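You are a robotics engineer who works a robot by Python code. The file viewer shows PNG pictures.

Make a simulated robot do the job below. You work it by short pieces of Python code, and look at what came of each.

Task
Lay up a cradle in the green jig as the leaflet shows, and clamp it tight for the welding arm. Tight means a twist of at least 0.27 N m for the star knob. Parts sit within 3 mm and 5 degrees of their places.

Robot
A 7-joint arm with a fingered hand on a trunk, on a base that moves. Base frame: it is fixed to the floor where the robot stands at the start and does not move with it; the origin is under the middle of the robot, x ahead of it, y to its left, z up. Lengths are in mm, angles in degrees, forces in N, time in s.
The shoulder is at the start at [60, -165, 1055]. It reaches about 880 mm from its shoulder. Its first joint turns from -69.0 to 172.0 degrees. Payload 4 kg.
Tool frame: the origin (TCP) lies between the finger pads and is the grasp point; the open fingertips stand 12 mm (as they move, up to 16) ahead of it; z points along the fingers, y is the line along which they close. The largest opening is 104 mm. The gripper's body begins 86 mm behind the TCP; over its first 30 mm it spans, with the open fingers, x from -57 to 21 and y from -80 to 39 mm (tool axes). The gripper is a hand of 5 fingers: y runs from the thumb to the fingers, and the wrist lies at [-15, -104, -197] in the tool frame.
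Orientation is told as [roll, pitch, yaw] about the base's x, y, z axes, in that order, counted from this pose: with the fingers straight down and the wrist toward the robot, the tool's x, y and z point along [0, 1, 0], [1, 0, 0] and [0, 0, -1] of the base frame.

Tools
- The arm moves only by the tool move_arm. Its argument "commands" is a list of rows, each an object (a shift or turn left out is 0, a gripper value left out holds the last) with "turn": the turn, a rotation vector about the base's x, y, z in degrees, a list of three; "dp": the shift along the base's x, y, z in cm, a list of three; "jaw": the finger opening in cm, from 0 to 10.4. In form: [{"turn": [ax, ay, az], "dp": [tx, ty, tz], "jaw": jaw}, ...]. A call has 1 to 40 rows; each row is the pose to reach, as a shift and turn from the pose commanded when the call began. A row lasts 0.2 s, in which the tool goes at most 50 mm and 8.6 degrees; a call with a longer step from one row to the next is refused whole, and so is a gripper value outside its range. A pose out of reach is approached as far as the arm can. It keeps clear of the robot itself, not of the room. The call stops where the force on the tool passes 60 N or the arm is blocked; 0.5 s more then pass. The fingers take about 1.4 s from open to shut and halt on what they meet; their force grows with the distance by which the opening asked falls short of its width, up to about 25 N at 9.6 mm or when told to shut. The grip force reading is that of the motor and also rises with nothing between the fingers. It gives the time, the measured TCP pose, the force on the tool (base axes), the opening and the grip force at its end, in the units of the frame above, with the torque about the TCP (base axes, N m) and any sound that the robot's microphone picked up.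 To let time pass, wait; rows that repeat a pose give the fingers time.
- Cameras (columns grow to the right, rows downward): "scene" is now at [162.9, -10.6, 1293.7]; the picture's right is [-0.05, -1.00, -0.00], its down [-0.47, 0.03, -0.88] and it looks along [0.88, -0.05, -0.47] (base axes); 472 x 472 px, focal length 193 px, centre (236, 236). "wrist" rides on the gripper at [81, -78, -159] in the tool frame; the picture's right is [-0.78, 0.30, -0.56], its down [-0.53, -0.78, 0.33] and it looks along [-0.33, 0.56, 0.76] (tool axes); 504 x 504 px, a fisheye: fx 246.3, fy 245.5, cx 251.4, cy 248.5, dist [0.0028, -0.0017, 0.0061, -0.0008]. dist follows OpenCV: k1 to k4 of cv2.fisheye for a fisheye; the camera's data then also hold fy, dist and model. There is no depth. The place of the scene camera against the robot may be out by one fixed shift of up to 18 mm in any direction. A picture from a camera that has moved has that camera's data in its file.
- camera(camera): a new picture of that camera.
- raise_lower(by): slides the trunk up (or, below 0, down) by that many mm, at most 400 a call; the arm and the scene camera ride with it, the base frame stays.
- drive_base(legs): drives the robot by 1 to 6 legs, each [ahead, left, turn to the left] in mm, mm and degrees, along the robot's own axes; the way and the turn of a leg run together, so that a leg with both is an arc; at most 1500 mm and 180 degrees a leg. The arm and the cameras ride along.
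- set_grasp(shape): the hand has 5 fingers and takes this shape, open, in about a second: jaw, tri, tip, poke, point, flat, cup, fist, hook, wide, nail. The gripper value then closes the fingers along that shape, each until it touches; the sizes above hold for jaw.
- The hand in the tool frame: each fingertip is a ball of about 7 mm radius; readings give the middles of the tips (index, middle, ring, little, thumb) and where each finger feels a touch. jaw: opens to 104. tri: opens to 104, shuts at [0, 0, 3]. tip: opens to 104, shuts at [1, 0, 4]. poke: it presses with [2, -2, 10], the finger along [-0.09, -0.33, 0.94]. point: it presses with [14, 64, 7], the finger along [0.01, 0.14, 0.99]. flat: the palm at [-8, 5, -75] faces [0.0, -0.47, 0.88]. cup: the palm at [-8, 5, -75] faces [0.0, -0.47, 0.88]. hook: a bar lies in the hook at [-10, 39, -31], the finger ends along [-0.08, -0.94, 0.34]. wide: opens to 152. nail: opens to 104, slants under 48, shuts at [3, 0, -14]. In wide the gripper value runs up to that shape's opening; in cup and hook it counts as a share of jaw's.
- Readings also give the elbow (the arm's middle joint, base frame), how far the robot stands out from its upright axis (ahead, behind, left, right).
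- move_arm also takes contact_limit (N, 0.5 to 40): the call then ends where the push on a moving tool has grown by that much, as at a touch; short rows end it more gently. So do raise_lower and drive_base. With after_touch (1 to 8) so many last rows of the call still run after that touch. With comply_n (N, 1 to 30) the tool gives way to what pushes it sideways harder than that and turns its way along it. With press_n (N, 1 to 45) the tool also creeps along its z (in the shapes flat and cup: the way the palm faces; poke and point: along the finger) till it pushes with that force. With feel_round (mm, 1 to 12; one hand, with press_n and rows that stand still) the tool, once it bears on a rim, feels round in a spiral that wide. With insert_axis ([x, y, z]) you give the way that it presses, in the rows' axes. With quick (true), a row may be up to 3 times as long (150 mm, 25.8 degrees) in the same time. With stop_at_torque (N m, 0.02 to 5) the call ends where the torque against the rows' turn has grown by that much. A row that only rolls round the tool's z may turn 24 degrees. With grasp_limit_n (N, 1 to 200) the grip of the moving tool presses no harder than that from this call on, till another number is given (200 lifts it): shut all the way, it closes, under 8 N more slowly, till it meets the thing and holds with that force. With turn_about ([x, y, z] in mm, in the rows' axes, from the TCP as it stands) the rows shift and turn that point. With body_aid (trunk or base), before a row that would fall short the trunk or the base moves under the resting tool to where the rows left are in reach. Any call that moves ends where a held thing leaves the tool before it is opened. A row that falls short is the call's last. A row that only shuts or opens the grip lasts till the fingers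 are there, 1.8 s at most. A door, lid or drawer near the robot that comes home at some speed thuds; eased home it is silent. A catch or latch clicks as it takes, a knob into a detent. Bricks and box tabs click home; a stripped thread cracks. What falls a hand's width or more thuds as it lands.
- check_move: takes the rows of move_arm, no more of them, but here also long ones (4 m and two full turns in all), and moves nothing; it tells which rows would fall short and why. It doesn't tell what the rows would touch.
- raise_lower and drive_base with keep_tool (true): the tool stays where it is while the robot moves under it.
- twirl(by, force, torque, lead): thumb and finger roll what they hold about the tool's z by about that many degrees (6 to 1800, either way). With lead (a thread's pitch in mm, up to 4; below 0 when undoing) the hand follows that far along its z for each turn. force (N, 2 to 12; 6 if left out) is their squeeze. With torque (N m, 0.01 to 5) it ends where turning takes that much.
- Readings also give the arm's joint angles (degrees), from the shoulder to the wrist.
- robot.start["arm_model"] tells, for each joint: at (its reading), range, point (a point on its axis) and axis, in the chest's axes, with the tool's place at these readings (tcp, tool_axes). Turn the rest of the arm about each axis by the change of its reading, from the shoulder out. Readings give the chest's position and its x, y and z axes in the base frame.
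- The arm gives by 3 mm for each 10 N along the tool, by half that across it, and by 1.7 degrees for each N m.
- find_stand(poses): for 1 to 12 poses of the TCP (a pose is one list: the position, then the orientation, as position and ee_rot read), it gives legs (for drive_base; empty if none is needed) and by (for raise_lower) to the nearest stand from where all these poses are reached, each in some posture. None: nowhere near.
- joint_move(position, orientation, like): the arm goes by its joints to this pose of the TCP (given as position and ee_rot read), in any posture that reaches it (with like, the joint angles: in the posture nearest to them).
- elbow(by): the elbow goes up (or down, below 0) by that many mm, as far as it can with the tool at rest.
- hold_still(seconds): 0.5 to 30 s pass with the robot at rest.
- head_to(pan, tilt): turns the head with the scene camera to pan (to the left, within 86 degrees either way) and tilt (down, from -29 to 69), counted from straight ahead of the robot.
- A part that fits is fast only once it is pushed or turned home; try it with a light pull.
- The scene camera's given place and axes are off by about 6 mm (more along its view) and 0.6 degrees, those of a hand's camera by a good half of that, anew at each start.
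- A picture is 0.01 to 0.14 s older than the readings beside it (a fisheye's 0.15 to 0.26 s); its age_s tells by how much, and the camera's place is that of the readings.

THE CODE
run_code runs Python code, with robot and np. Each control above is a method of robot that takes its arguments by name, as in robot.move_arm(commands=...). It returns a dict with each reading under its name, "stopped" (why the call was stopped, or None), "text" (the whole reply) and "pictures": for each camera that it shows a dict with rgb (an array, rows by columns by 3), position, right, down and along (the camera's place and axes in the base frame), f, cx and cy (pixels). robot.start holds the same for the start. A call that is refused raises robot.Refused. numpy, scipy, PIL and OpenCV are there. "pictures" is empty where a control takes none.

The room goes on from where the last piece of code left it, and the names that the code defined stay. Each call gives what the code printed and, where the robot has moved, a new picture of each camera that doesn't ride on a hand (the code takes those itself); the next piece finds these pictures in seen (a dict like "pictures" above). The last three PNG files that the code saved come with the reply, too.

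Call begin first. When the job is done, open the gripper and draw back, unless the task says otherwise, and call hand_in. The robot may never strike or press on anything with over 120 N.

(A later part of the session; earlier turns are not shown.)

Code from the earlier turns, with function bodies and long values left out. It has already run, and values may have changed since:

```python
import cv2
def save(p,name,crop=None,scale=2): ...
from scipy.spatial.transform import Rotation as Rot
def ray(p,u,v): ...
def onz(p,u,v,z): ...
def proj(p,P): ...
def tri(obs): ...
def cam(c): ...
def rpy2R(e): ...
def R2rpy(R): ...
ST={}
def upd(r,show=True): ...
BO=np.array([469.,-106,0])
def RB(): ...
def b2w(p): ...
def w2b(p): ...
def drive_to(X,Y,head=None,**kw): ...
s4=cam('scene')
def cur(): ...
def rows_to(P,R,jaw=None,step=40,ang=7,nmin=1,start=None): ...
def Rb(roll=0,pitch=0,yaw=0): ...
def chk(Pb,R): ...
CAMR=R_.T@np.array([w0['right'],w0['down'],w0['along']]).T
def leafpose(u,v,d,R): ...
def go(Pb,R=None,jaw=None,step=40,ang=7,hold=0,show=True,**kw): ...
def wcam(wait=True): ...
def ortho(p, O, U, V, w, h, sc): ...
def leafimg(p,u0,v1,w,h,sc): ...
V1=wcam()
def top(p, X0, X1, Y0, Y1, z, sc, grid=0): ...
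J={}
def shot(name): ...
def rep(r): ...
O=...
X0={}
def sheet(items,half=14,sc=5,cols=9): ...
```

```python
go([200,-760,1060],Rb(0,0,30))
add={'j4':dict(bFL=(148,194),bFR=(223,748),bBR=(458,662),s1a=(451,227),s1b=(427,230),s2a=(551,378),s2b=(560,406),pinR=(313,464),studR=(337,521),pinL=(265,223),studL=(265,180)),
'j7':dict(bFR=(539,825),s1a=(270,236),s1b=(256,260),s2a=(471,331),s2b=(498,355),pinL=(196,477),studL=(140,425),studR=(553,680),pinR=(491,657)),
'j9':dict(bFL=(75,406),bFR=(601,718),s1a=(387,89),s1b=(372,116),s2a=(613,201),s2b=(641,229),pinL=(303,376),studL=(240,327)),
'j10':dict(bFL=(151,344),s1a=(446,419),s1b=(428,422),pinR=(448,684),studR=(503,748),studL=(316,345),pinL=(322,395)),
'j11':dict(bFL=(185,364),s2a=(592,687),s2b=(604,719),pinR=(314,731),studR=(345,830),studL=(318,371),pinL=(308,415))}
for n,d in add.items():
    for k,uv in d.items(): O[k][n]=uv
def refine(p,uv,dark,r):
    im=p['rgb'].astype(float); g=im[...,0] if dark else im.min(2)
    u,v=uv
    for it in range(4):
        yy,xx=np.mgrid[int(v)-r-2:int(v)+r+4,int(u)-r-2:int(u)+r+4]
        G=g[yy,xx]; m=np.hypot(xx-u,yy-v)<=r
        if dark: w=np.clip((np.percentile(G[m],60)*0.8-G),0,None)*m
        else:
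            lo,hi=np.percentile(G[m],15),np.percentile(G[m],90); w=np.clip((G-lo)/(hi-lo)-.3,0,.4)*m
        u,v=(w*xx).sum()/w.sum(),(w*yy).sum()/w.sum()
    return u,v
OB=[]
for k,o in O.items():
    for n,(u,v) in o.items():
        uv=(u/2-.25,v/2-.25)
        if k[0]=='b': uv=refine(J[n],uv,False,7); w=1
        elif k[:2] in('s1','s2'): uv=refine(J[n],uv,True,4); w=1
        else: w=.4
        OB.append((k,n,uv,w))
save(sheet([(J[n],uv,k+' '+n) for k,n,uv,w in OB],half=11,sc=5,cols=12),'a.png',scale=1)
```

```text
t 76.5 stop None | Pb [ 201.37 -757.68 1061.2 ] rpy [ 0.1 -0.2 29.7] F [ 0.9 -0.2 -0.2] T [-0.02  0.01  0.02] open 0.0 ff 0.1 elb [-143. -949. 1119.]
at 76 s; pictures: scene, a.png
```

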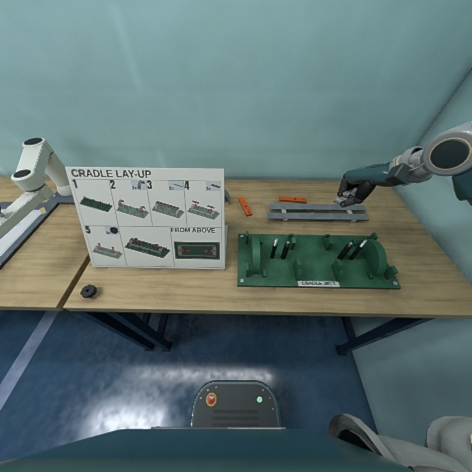

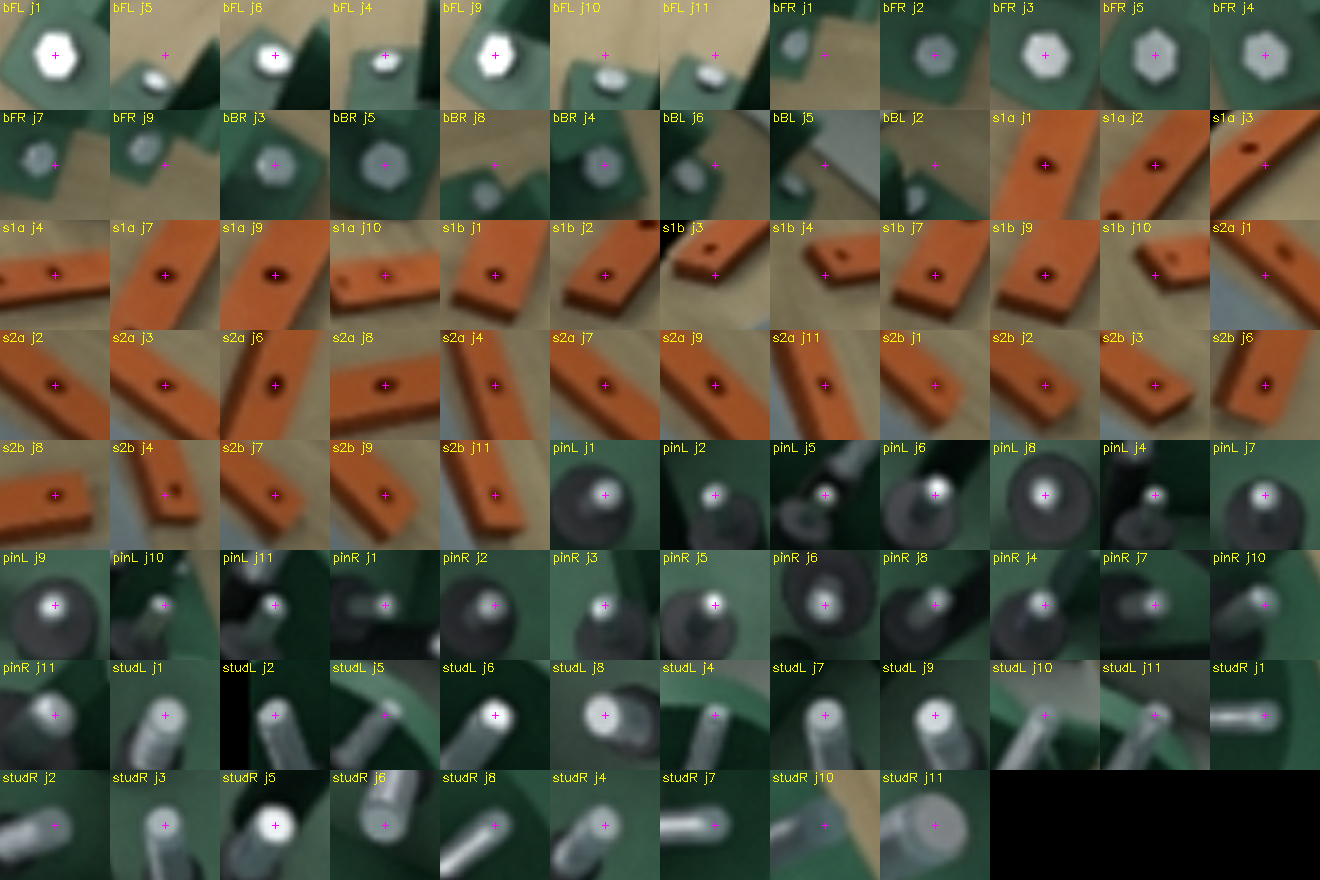

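```python
from scipy.optimize import least_squares
OB2=[]
for k,n,uv,w in OB:
    m=np.array(O[k][n])/2-.25
    if np.linalg.norm(np.array(uv)-m)>0.7: uv=m; w=min(w,.7)
    if k[:3] in('pin','stu'): w=.7
    OB2.append((k,n,np.array(uv),w))
keys=list(O)
def corr(p,c):
    q=dict(p); C=np.array([p['right'],p['down'],p['along']]).T
    u_,_,vt=np.linalg.svd(C); C=u_@vt
    q['position']=np.array(p['position'])+C@c[:3]
    C2=C@Rot.from_rotvec(c[3:6],degrees=True).as_matrix()
    q['right'],q['down'],q['along']=C2.T
    if len(c)>6: q['f']=p['f']*(1+c[6]/100); q['fy']=p['fy']*(1+c[6]/100)
    return q
def res(x,nc):
    c=x[:nc];X=x[nc:].reshape(-1,3);Q={n:corr(p,c) for n,p in J.items()}
    r=[(proj(Q[n],X[keys.index(k)])-uv)*w for k,n,uv,w in OB2]
    return np.concatenate(r+[c[:3]/10,c[3:6]/2])
for nc in(7,6):
    x0=np.concatenate([np.zeros(nc)]+[X0[k] for k in keys])
    sol=least_squares(res,x0,args=(nc,),loss='soft_l1',f_scale=.5)
    cov=np.linalg.inv(sol.jac.T@sol.jac)*np.mean(sol.fun**2)
    print(sol.x[:nc],np.sqrt(np.diag(cov))[:nc],np.sqrt(np.mean(sol.fun**2)),'tool off',CAMR@sol.x[:3])
    for k,X in zip(keys,sol.x[nc:].reshape(-1,3)): print(k,w2b(X))
CC=sol.x[:6]
r=sol.fun[:-6].reshape(-1,2)
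for n in J: print(n,np.mean([r[i] for i,o in enumerate(OB2) if o[1]==n],0))
```

```text
[ 0.28 -0.14 -0.8   0.08  0.   -0.02 -0.33] [0.47 0.49 0.69 0.08 0.07 0.05 0.17] 0.3497541419358786 tool off [ 0.12 -0.25 -0.82]
bFL [  79.52 -491.94  874.25]
bFR [  79.01 -944.83  876.99]
bBR [ 251.13 -945.    876.32]
bBL [ 252.55 -494.66  876.9 ]
s1a [ 414.16 -506.78  869.88]
s1b [ 379.1  -519.11  870.66]
s2a [ 466.23 -719.32  870.45]
s2b [ 461.43 -755.15  871.59]
pinL [ 165.51 -626.62  953.  ]
pinR [ 165.67 -811.3   952.86]
studL [ 165.82 -589.92  964.77]
studR [ 165.49 -847.34  965.64]
[ 0.48 -0.12 -1.86  0.08 -0.04 -0.02] [0.46 0.49 0.39 0.08 0.06 0.05] 0.35451833759630547 tool off [ 0.31 -0.8  -1.72]
bFL [  79.57 -491.91  874.06]
bFR [  79.01 -944.85  876.73]
bBR [ 251.19 -945.04  876.06]
bBL [ 252.64 -494.8   876.66]
s1a [ 414.52 -506.84  869.26]
s1b [ 379.49 -519.12  870.05]
s2a [ 465.94 -719.39  870.35]
s2b [ 461.3  -755.19  871.35]
pinL [ 165.51 -626.51  952.87]
pinR [ 165.63 -811.41  952.7 ]
studL [ 165.83 -589.76  964.6 ]
studR [ 165.46 -847.49  965.52]
j1 [-0.08 -0.17]
j2 [-0.15 -0.07]
j3 [-0.18  0.31]
j4 [ 0.3  -0.45]
j5 [0.03 0.18]
j6 [0.23 0.1 ]
j7 [0.01 0.09]
j8 [ 0.26 -0.3 ]
j9 [0.11 0.29]
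j10 [-0.2  -0.15]
j11 [-0.26  0.05]
at 76 s; pictures: none, as the robot has not moved
```

```python
JC={n:corr(p,CC) for n,p in J.items()}
def shot(name):
    r=upd(robot.hold_still(seconds=0.6),False); p=dict(cam('wrist')); p['tcp']=cur(); J[name]=p; JC[name]=corr(p,CC); return JC[name]
def enh(im,g=0.6): return (255*(np.clip(im/255.*1.3,0,1))**g).astype(np.uint8)
def sideY(p,Y,X0,X1,z0,z1,sc,grid=10):
    # plane Y=const, right=+X, up=+z
    im=enh(ortho(p,[X0,Y,z1],[1,0,0],[0,0,-1],X1-X0,z1-z0,sc)).copy()
    for x in range(int(np.ceil(X0/grid)*grid),int(X1)+1,grid):
        u=int((x-X0)*sc); cv2.line(im,(u,0),(u,8),(255,255,0),1); cv2.putText(im,str(x),(u-10,20),0,0.35,(255,255,0),1)
        for z in range(int(np.ceil(z0/grid)*grid),int(z1)+1,grid): cv2.circle(im,(u,int((z1-z)*sc)),1,(255,0,255),-1)
    for z in range(int(np.ceil(z0/grid)*grid),int(z1)+1,grid):
        v=int((z1-z)*sc); cv2.putText(im,str(z),(2,v+4),0,0.35,(255,255,0),1)
    return im
def top(p,X0,X1,Y0,Y1,z,sc,grid=10,e=True):
    im=ortho(p,[X1,Y1,z],[0,-1,0],[-1,0,0],Y1-Y0,X1-X0,sc)
    im=(enh(im) if e else im).copy()
    for y in range(int(np.ceil(Y0/grid)*grid),int(Y1)+1,grid):
        u=int((Y1-y)*sc); cv2.line(im,(u,0),(u,8),(255,255,0),1); cv2.putText(im,str(-y),(u-10,20),0,0.35,(255,255,0),1)
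        for x in range(int(np.ceil(X0/grid)*grid),int(X1)+1,grid): cv2.circle(im,(u,int((X1-x)*sc)),1,(255,0,255),-1)
    for x in range(int(np.ceil(X0/grid)*grid),int(X1)+1,grid):
        v=int((X1-x)*sc); cv2.putText(im,str(x),(2,v+4),0,0.35,(255,255,0),1)
    return im
save(top(JC['j9'],55,275,-740,-470,872,4.5),'a.png',scale=1)
save(top(JC['j5'],55,275,-970,-700,872,4.5),'b.png',scale=1)
```

```text
at 76 s; pictures: a.png, b.png
```

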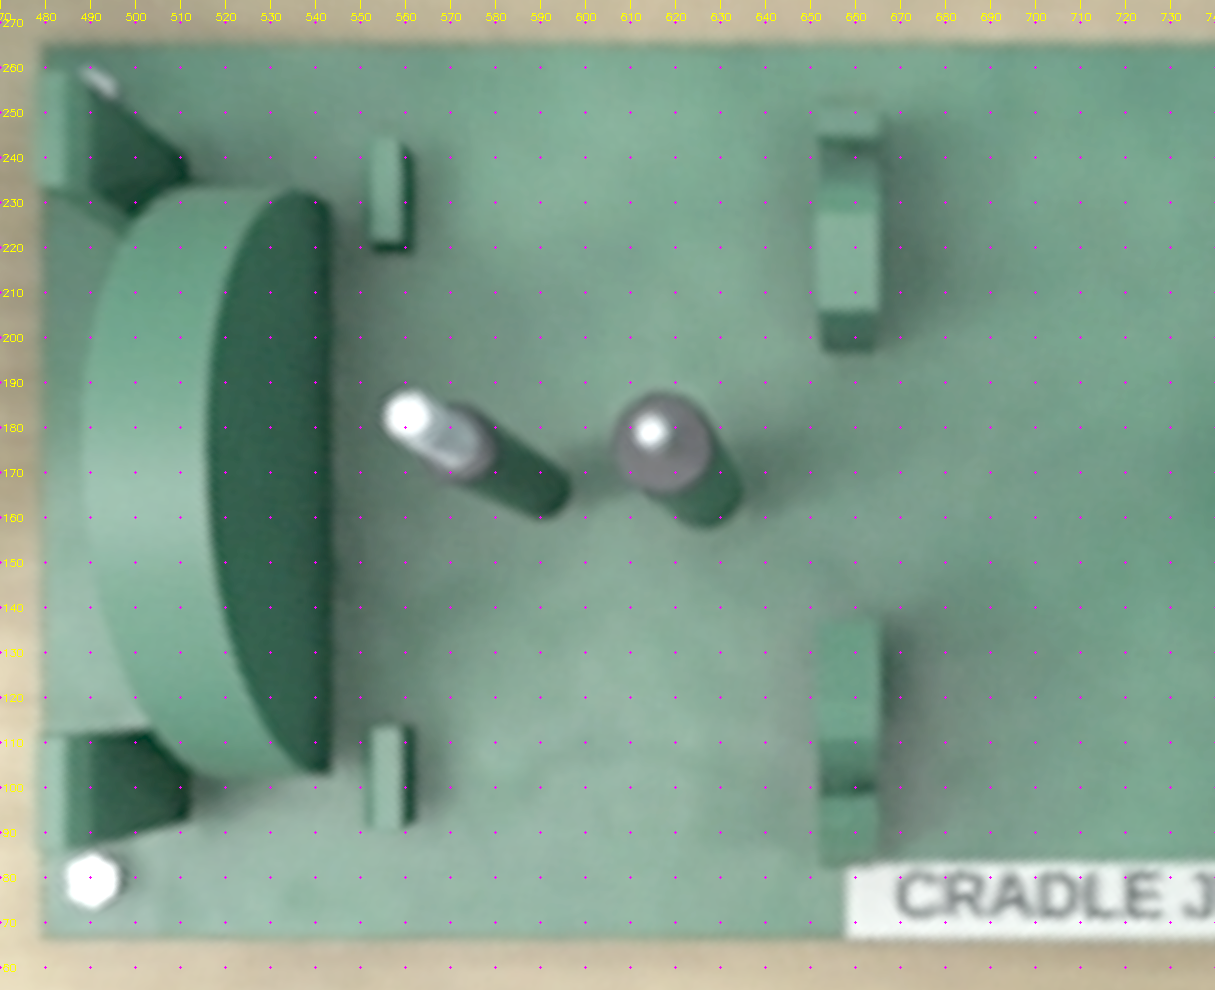

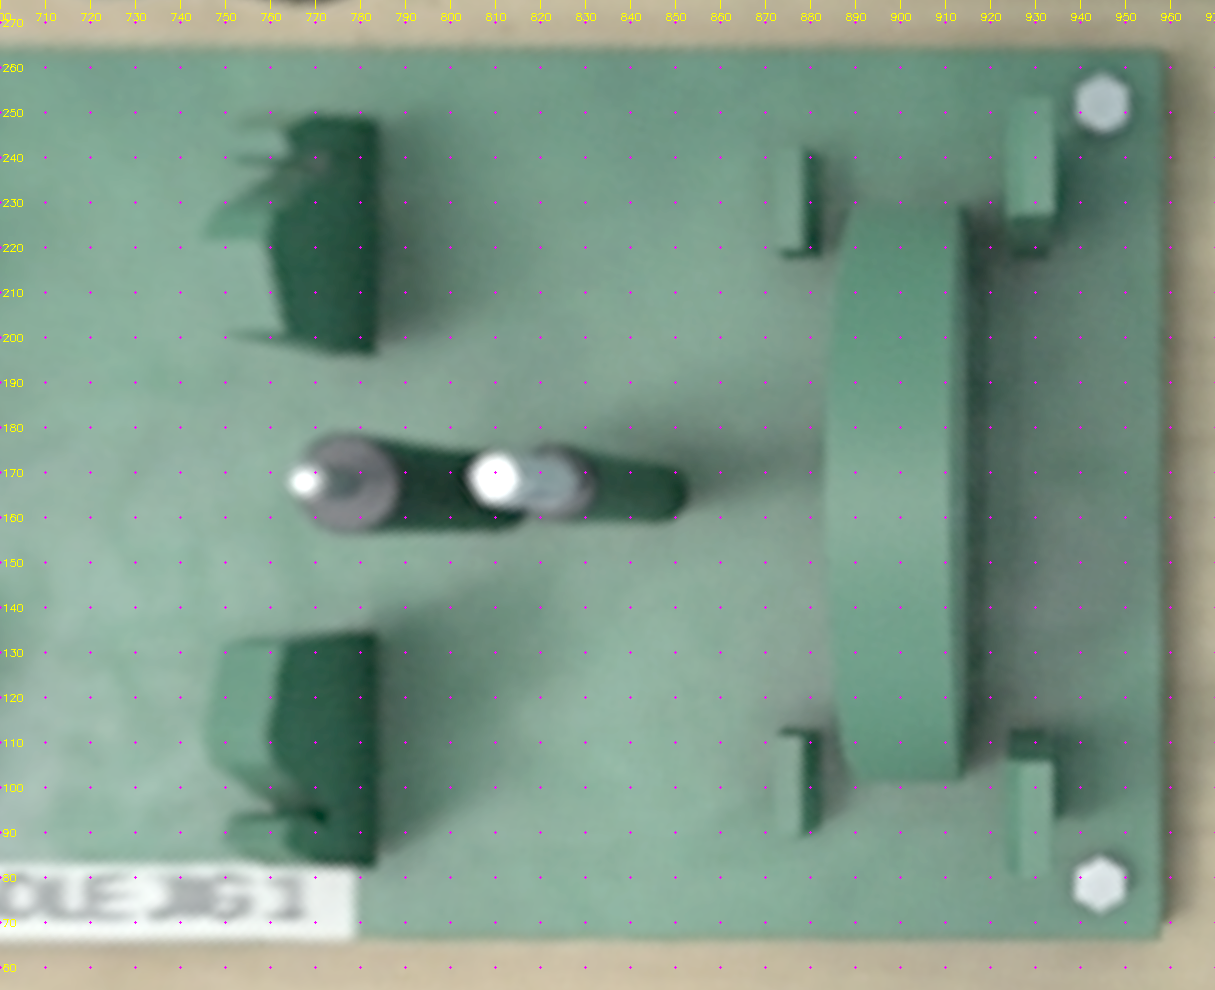

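```python
save(np.vstack([sideY(JC['j11'],-665,70,260,865,925,7),sideY(JC['j10'],-665,70,260,865,925,7)]),'a.png',scale=1)
save(np.vstack([sideY(JC['j11'],-784,70,260,865,925,7),sideY(JC['j4'],-784,70,260,865,925,7)]),'b.png',scale=1)
save(np.vstack([sideY(JC['j11'],-543.5,70,260,865,945,7),sideY(JC['j6'],-543.5,70,260,865,945,7)]),'c.png',scale=1)
```

```text
at 76 s; pictures: a.png, b.png, c.png
```

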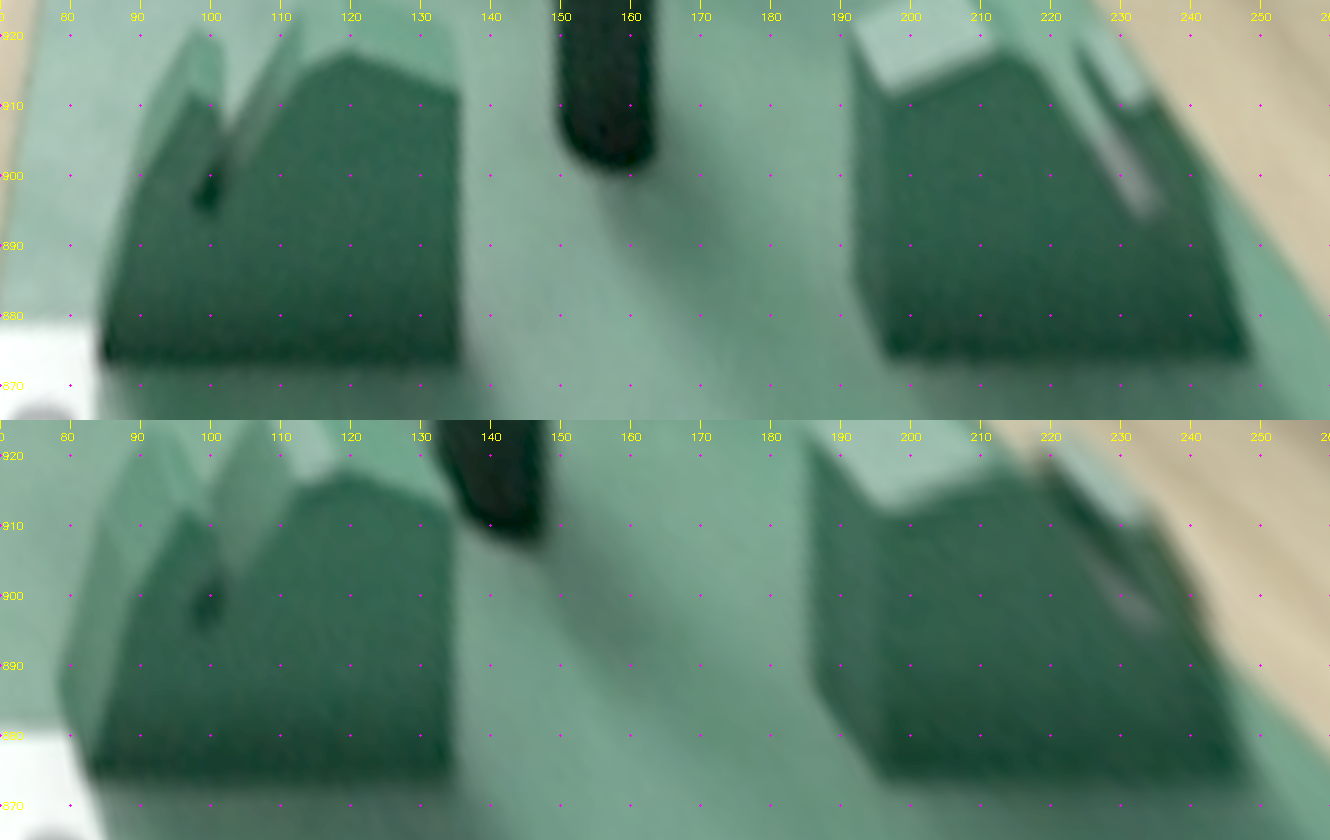

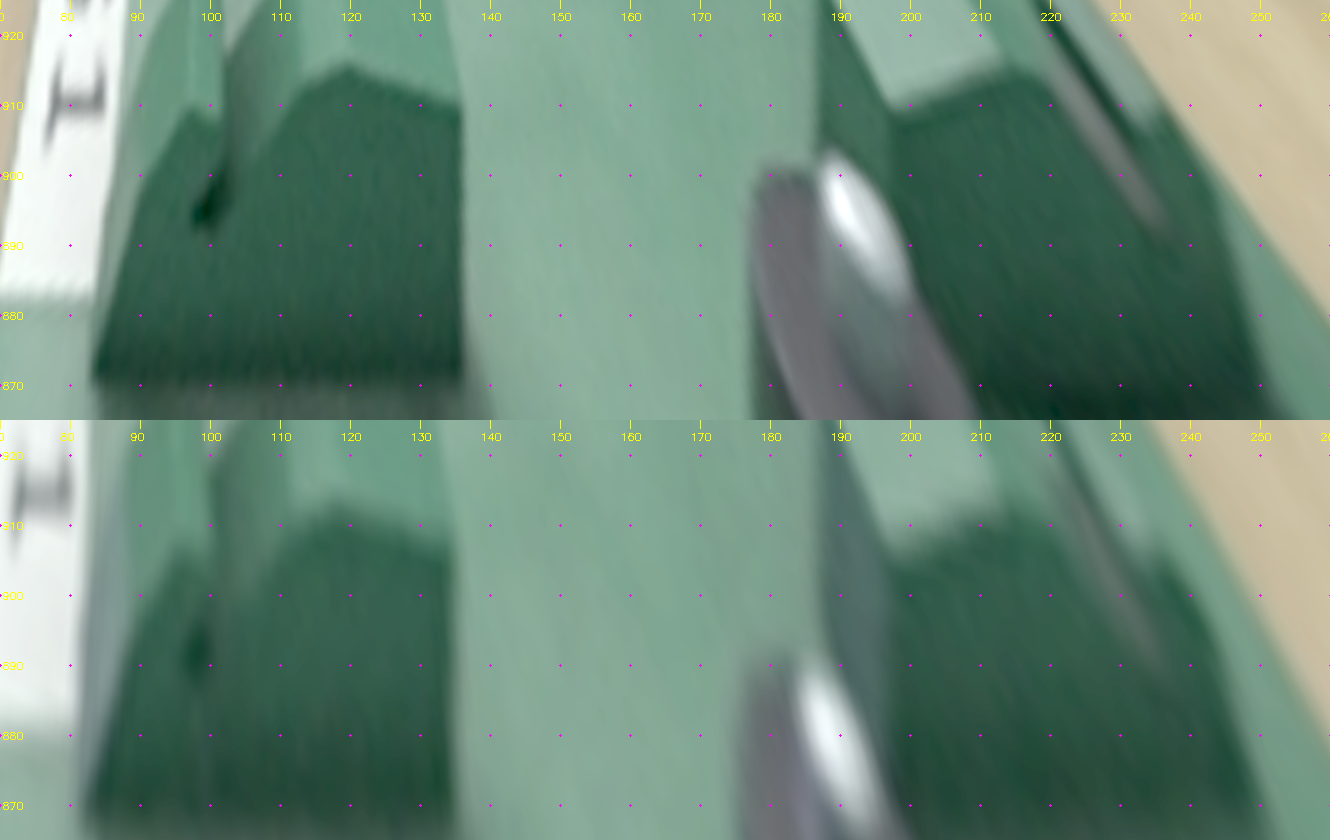

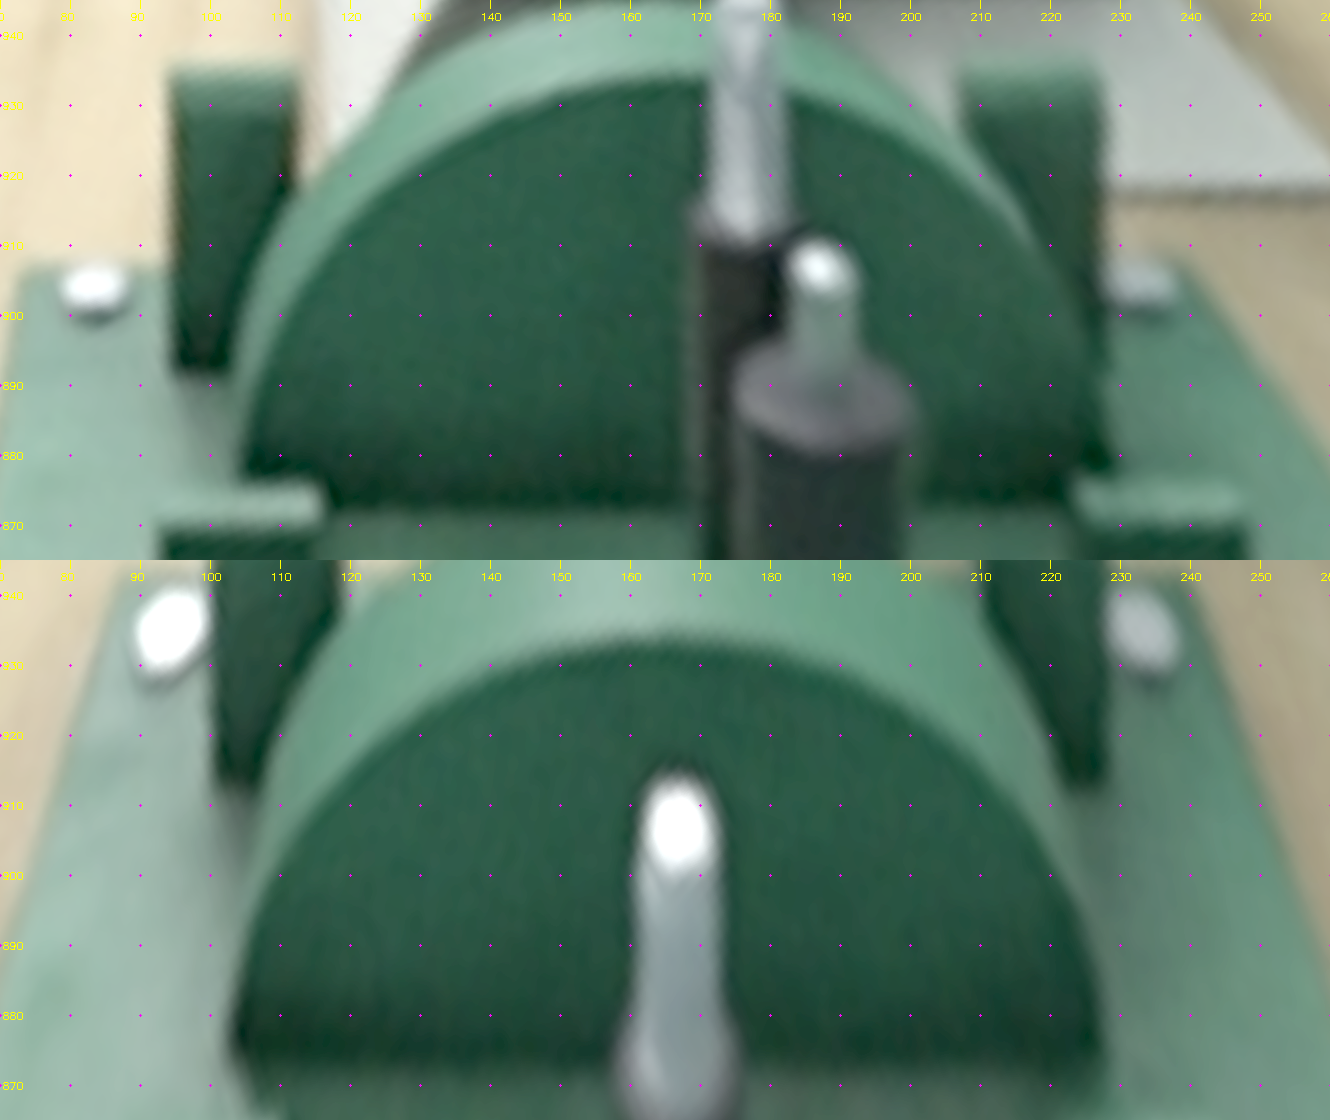

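```python
AM=robot.start['arm_model']
Aat=np.array(AM['at']);Apt=np.array(AM['point']);Aax=np.array(AM['axis']);Aax/=np.linalg.norm(Aax,axis=1)[:,None];Arg=np.array(AM['range'])
Atcp=np.array(AM['tcp']);AR=np.array(AM['tool_axes']).T
def fk(q):
    R=np.eye(3);t=np.zeros(3);pts=[];axs=[]
    for i in range(7):
        pts.append(R@Apt[i]+t);axs.append(R@Aax[i])
        Ri=cv2.Rodrigues(Aax[i]*np.radians(q[i]-Aat[i]))[0]
        t=t+R@(Apt[i]-Ri@Apt[i]);R=R@Ri
    return R@Atcp+t,R@AR,np.array(pts),np.array(axs)
def chest(): return np.array(ST['chest position']),np.array(ST['chest axes']).T
def armpts(q=None):
    c,C=chest();p,R,pts,axs=fk(ST['joint angles'] if q is None else q)
    return C@p+c,C@R,pts@C.T+c,axs@C.T
p,R,pts,axs=armpts();print(p,ST['position'],R2rpy(R),ST['ee_rot']);print(pts,ST['elbow'])
print([np.linalg.norm(Apt[i+1]-Apt[i]) for i in range(6)], AR.T@(Apt[5]-Atcp),AR.T@(Apt[6]-Atcp),AR.T@Aax[6])
# base
X,e=tri([(s4,426/2,797/2),(J['j4'],27/2,431/2),(J['j7'],0,715/2)]);
X,e=tri([(J['j1'],30/2,746/2),(J['j4'],27/2,431/2)]);print('estop',w2b(X),e)
x,y,h=ST['robot x, y, heading'];print('base',w2b([x,y,0]))
sc_=cam('scene')
for uv in[(222,380),(192,420),(254,420)]: print(w2b(onz(sc_,*uv,X[2])))
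for uv in[(339,353),(166,351),(151,351)]: print('leg',w2b(onz(sc_,*uv,0)))
# wall corner line
for n,uv in [('j3',(960,187)),('j2',(1000,294)),('j1',(1005,413)),('j8',(575,0)),('j9',(1000,396))]:
    d=RB().T@ray(JC[n],uv[0]/2,uv[1]/2);o=w2b(JC[n]['position']);print(n,o,d[1]/d[0],[ (X_,round(o[1]+(X_-o[0])*d[1]/d[0])) for X_ in(615,640,665)])
robot.head_to(pan=-40,tilt=30);sa=cam('scene')
im=sa['rgb'].copy()
save(sa,'a.png')
```

```text
[ 880.74 -769.6  1063.12] [883.1, -771.7, 1061.2] [-0.08 -0.21 46.86] [0.1, -0.2, 46.7]
[[  388.99  -729.86  1207.16]
 [  410.25  -796.56  1207.12]
 [  465.69  -877.54  1179.3 ]
 [  611.66 -1057.72  1121.94]
 [  688.81 -1001.62  1164.26]
 [  819.54  -856.39  1259.94]
 [  842.41  -832.16  1216.13]] [610.1, -1055.7, 1119.2]
[np.float64(70.00028571370261), np.float64(102.0106367002971), np.float64(238.86515024172112), np.float64(104.35755842295276), np.float64(217.56879371821685), np.float64(55.041257253082435)] [ -14.98 -104.48 -197.18] [ -15.02  -71.31 -153.26] [-0.   0.6  0.8]
estop [-196.91 -368.89  234.29] [array([ 0.1, -0.2]), array([-0.2,  0. ])]
base [-323.32 -477.43    0.  ]
[-112.78 -407.91  234.29]
[-255.34 -283.97  234.29]
[-252.47 -556.53  234.29]
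leg [   43.35 -1120.12     0.  ]
leg [ 43.64 -30.5    0.  ]
leg [42.71 64.56  0.  ]
j3 [  90.76 -927.08 1191.82] -0.5303119311505036 [(615, -1205), (640, -1218), (665, -1232)]
j2 [  90.05 -778.9  1191.42] -0.7998315969741135 [(615, -1199), (640, -1219), (665, -1239)]
j1 [  91.28 -599.42 1186.92] -1.159514244296697 [(615, -1207), (640, -1236), (665, -1265)]
j8 [ 132.19 -630.42 1191.12] -1.189183184242676 [(615, -1205), (640, -1234), (665, -1264)]
j9 [ 126.   -659.15 1188.4 ] -1.11505922761297 [(615, -1204), (640, -1232), (665, -1260)]
at 78 s; pictures: scene, a.png
```

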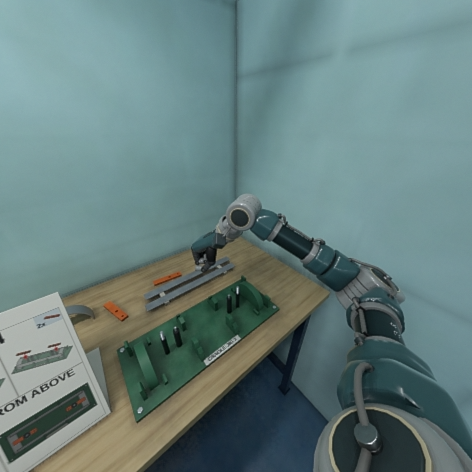

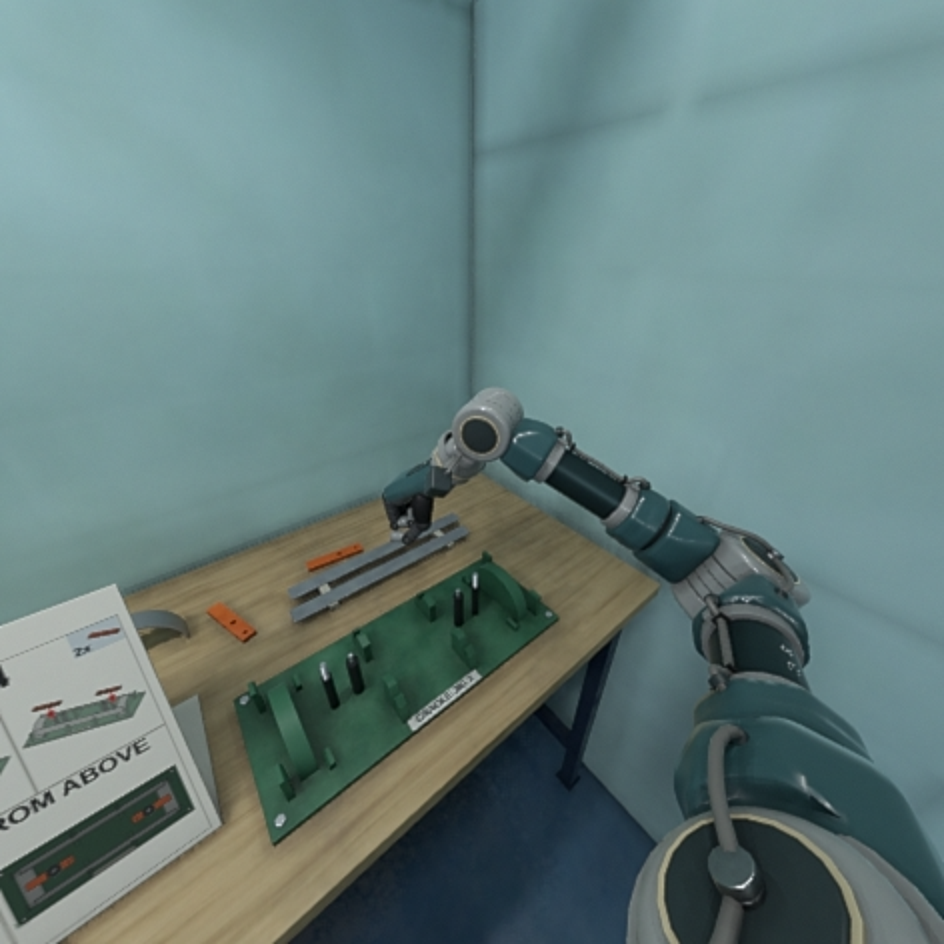

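```python
JC['V1']=corr(V1,CC)
def B2W(P): return np.asarray(P,float)@RB().T+BO
def W2B(P): return (np.asarray(P,float)-BO)@RB()
def view(p,Pb,half,size=440,e=False,up=(0,0,1)):
    # virtual pinhole centred on Pb, covering +-half mm at that distance
    o=np.array(p['position']);a=B2W(Pb)-o;D=np.linalg.norm(a);a/=D
    r=np.cross(a,RB()@np.array(up,float));r/=np.linalg.norm(r);d=np.cross(a,r)
    f=size/2/half*D
    v=dict(position=o,right=r,down=d,along=a,f=f,cx=(size-1)/2,cy=(size-1)/2)
    uu,vv=np.meshgrid(np.arange(size),np.arange(size))
    P=o+a*100+((uu-v['cx'])/f*100)[...,None]*r+((vv-v['cy'])/f*100)[...,None]*d
    q=proj(p,P).astype(np.float32)
    im=cv2.remap(p['rgb'],q[...,0],q[...,1],cv2.INTER_CUBIC)
    v['rgb']=enh(im) if e else im
    return v
def draw(v,curves,col=(255,0,0)):
    im=v['rgb'].copy()
    for c in curves:
        q=proj(v,B2W(c)); cv2.polylines(im,[np.round(q*8).astype(np.int32).reshape(-1,1,2)],False,col,1,cv2.LINE_AA,3)
    return im
def tile(ims,cols=3):
    ims=list(ims)
    while len(ims)%cols: ims.append(ims[0]*0)
    return np.vstack([np.hstack(ims[i:i+cols]) for i in range(0,len(ims),cols)])
def archc(x,y,z,a,R=66,w=40,both=False):
    # a: angle of the axis from +X
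    t=np.linspace(0,np.pi,40);ax=np.array([np.cos(np.radians(a)),np.sin(np.radians(a)),0]);sp=np.array([-ax[1],ax[0],0])
    out=[]
    for r in ([R,R-3] if both else [R]):
        c=[np.array([x,y,z])+s*w/2*ax+r*np.cos(t)[:,None]*sp+r*np.sin(t)[:,None]*np.array([0,0,1]) for s in(-1,1)]
        out+=c+[np.array([c[0][0],c[1][0]]),np.array([c[0][-1],c[1][-1]])]
    return out
ns=['j1','j7','j4','j5','j11','V1']
vs=[view(JC[n],[450,-375,890],85) for n in ns]
save(tile([draw(v,archc(450,-375,862,0)) for v in vs]),'a.png',scale=1)
```

```text
at 78 s; pictures: a.png
```

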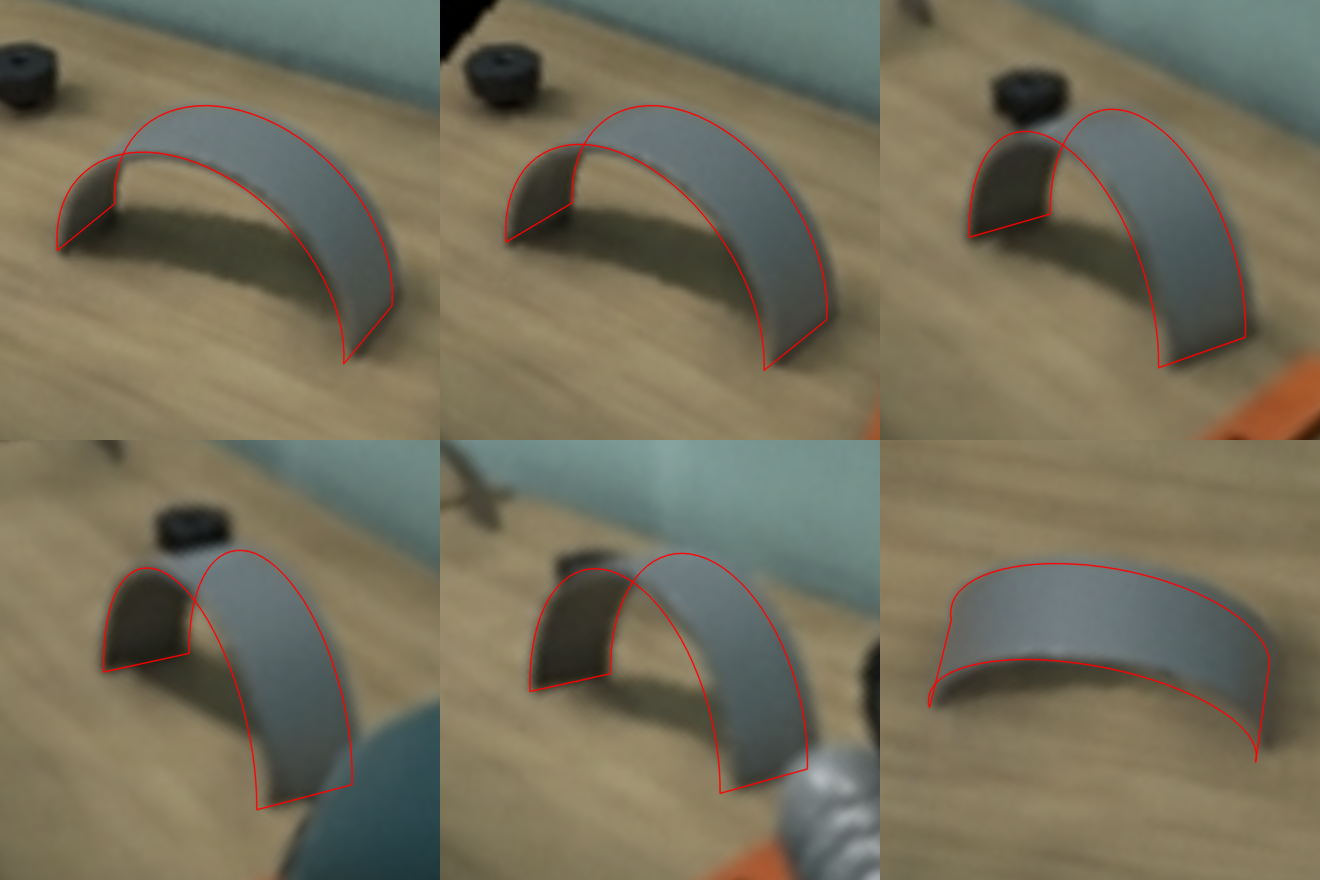

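```python
from scipy.ndimage import gaussian_filter,map_coordinates
from scipy.optimize import minimize
def vtri(vs,pix,cols=3,size=440):
    ob=[]
    for (u,v) in pix:
        i=int(v//size)*cols+int(u//size); ob.append((vs[i],u%size,v%size))
    X,e=tri(ob); return W2B(X),np.abs(e).max()
print(vtri(vs,[(350,362),(771,369),(1171,369),(272,811),(736,794),(1263,752)]))
print(vtri(vs,[(59,251),(508,242),(972,238),(107,671),(533,692),(934,709)]))
print(vtri(vs,[(402,303),(836,320),(1255,337)]))
print(vtri(vs,[(116,204),(574,202),(1052,214),(190,654),(612,674)]))
def edgefit(vs,model,x0,sig=(4,2.5),scale=None):
    x=np.array(x0,float);scale=np.ones(len(x)) if scale is None else np.array(scale,float)
    for s in sig:
        G=[]
        for v in vs:
            im=np.log(v['rgb'].astype(float)+15)
            G.append([[gaussian_filter(im[...,c],s,order=o) for c in range(3)] for o in((0,1),(1,0))])
        def cost(y):
            cs=model(x+y*scale);tot=0
            for v,g in zip(vs,G):
                for c in cs:
                    if len(c)==2: c=c[0]+(c[1]-c[0])*np.linspace(0,1,max(3,int(np.linalg.norm(c[1]-c[0])/4)))[:,None]
                    q=proj(v,B2W(c));t=np.gradient(q,axis=0);n=np.stack([-t[:,1],t[:,0]],1);n/=np.linalg.norm(n,axis=1)[:,None]+1e-9
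                    m=sum((map_coordinates(g[0][k],q.T[::-1],order=1)*n[:,0]+map_coordinates(g[1][k],q.T[::-1],order=1)*n[:,1])**2 for k in range(3))
                    tot+=(m**.35).sum()
            return -tot
        r=minimize(cost,np.zeros(len(x)),method='Nelder-Mead',options=dict(initial_simplex=np.vstack([np.zeros(len(x)),np.eye(len(x))]),xatol=.03,fatol=1e-3,maxfev=600))
        x=x+r.x*scale
    return x
xa=edgefit(vs,lambda x:archc(*x),[453,-376,862,1.5,66,40]);print(xa)
save(tile([draw(v,archc(*xa)) for v in vs]),'a.png',scale=1)
```

```text
(array([ 434.82, -442.56,  860.53]), np.float64(3.7))
(array([ 430.1 , -310.86,  862.32]), np.float64(1.7))
(array([ 472.07, -444.34,  862.71]), np.float64(1.1))
(array([ 470.56, -309.69,  861.81]), np.float64(0.8))
[ 451.3  -377.17  861.82    1.6    66.78   40.  ]
at 78 s; pictures: a.png
```

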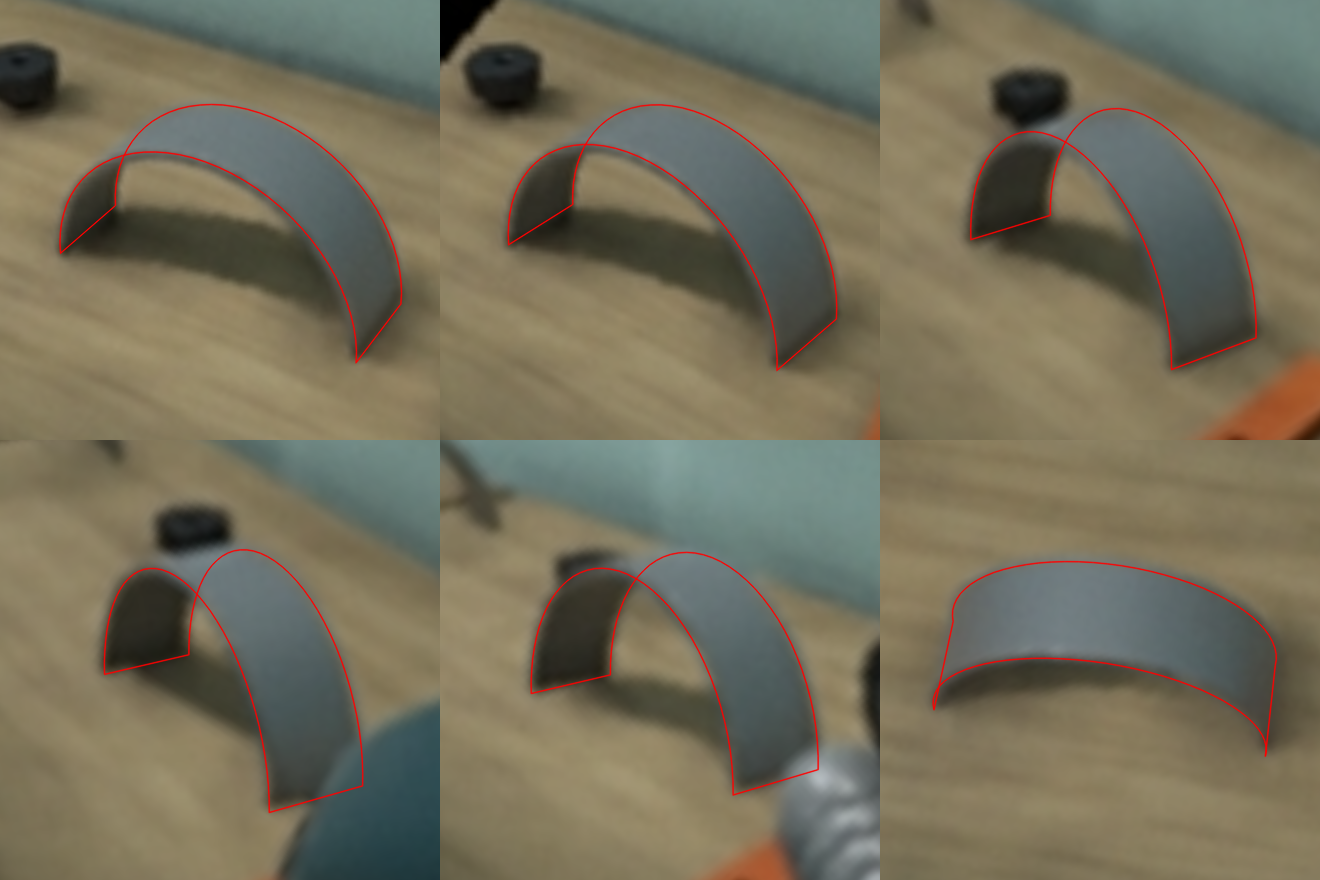

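```python
def grip(mm,n=1,show=True,**kw):
    r=upd(robot.move_arm(commands=[{'jaw':mm/10}]*n,**kw),False)
    if show: rep(r); print('   tips',r['fingertips'])
    return r
go([200,-760,1100],Rb(0,0,60))
upd(robot.elbow(by=150))
robot.head_to(pan=-30,tilt=25)
ims=[];ims2=[]
for sh in['jaw','tri','tip']:
    upd(robot.set_grasp(shape=sh),False)
    for o in(60,40,25):
        grip(o,2)
        if o==40:
            p=shot('h'+sh);ims.append(view(p,w2b(cur()[0])+[0,0,25],75,up=(0,0,1))['rgb'])
            ims2.append(view(cam('scene'),w2b(cur()[0])+[0,0,60],130)['rgb'])
save(tile(ims+ims2),'a.png',scale=1)
```

```text
t 79.3 stop None | Pb [ 200.01 -760.09 1099.2 ] rpy [-0.2  0.  60.3] F [-0.3  0.3 -0.5] T [-0.01  0.    0.03] open 0.0 ff 0.0 elb [ -99. -931. 1121.]
t 81.6 stop None pos [882.9, -774.8, 1098.9] rot [-0.1, 0.0, 77.0] F [-0.3, 0.0, -0.2] T [-0.02, -0.02, 0.01] open 0.0 ff 0.0
t 85.1 stop None | Pb [ 200.37 -760.62 1098.9 ] rpy [-0.1  0.  60. ] F [ 0.4 -0.7  0. ] T [0.05 0.   0.01] open 59.3 ff 0.1 elb [-135. -961. 1221.]
    ['mean force: [-0.11, 0.0, -0.01]']
   tips [[6.6, 36.5, 4.0], [-11.7, 37.0, 4.2], [-27.1, 37.8, 0.8], [-42.9, 39.8, -11.7], [0.0, -36.5, 2.7]]
t 86.3 stop None | Pb [ 200.28 -760.59 1098.9 ] rpy [-0.1  0.  60. ] F [ 0.  -0.5  0.3] T [-0.01  0.01 -0.03] open 39.5 ff 0.1 elb [-135. -961. 1221.]
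    ['mean force: [-0.16, -0.23, -0.18]']
   tips [[6.4, 26.6, 3.9], [-11.3, 27.8, 3.8], [-26.7, 27.0, -0.1], [-43.3, 29.4, -11.3], [0.1, -27.4, 2.8]]
t 88.2 stop None | Pb [ 200.28 -760.59 1098.9 ] rpy [-0.1  0.  60. ] F [ 0.3 -0.3  0. ] T [ 0.02  0.01 -0.01] open 25.3 ff 0.1 elb [-135. -961. 1221.]
    ['mean force: [0.18, -0.04, -0.08]']
   tips [[6.1, 19.0, 3.8], [-11.7, 20.4, 4.0], [-27.2, 20.2, 0.0], [-43.1, 21.9, -12.4], [-0.4, -20.1, 2.6]]
t 90.6 stop None | Pb [ 200.31 -760.49 1098.9 ] rpy [-0.1  0.  60. ] F [-0.4  0.7 -0.6] T [-0.   -0.01  0.04] open 59.1 ff 0.1 elb [-135. -961. 1221.]
    ['mean force: [0.05, -0.2, -0.01]']
   tips [[9.2, 37.1, 4.0], [-7.3, 37.9, 3.8], [-24.8, -6.5, -55.3], [-36.4, -8.8, -62.1], [0.2, -36.8, 3.0]]
t 92.0 stop None | Pb [ 200.28 -760.59 1098.9 ] rpy [-0.1  0.  60. ] F [ 0.   0.4 -0.2] T [-0.    0.02 -0.06] open 39.8 ff 0.0 elb [-135. -961. 1221.]
    ['mean force: [0.1, 0.14, 0.05]']
   tips [[8.5, 26.8, 3.5], [-9.2, 26.9, 4.0], [-24.8, -6.5, -55.3], [-36.5, -7.6, -61.8], [-0.1, -28.0, 2.7]]
t 94.1 stop None | Pb [ 200.28 -760.59 1098.9 ] rpy [-0.1  0.  60. ] F [-0.6 -0.9 -0.1] T [ 0.03 -0.02  0.01] open 25.1 ff 0.1 elb [-135. -961. 1221.]
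    ['mean force: [-0.17, 0.03, -0.06]']
   tips [[9.3, 20.4, 4.4], [-8.1, 19.1, 4.2], [-25.2, -6.8, -56.4], [-36.5, -7.6, -61.8], [0.6, -19.8, 3.1]]
t 96.8 stop None | Pb [ 200.28 -760.59 1098.9 ] rpy [-0.1  0.  60. ] F [-0.2 -0.4  0.4] T [ 0.01  0.01 -0.01] open 58.6 ff 0.1 elb [-135. -961. 1221.]
    ['mean force: [0.03, -0.15, -0.1]']
   tips [[0.2, 37.1, 4.5], [-8.7, -2.8, -47.4], [-25.0, -7.2, -55.0], [-36.6, -8.1, -62.2], [0.3, -38.1, 3.0]]
t 98.5 stop None | Pb [ 200.28 -760.59 1098.9 ] rpy [-0.1  0.  60. ] F [ 0.  -0.5  0.6] T [0.01 0.01 0.  ] open 38.0 ff 0.1 elb [-135. -961. 1221.]
    ['mean force: [0.04, 0.01, 0.09]']
   tips [[-0.1, 26.7, 4.7], [-8.6, -3.6, -47.2], [-25.0, -7.2, -55.0], [-36.6, -7.7, -62.0], [-0.1, -28.0, 3.0]]
t 100.4 stop None | Pb [ 200.28 -760.59 1098.9 ] rpy [-0.1  0.  60. ] F [ 0.  -0.5 -0.4] T [0.02 0.03 0.  ] open 21.0 ff 0.1 elb [-135. -961. 1221.]
    ['mean force: [0.02, 0.06, -0.04]']
   tips [[0.6, 17.3, 4.3], [-8.9, -3.6, -48.4], [-25.4, -6.7, -56.2], [-36.6, -8.8, -62.9], [0.4, -17.3, 2.1]]
at 100 s; pictures: scene, a.png
```

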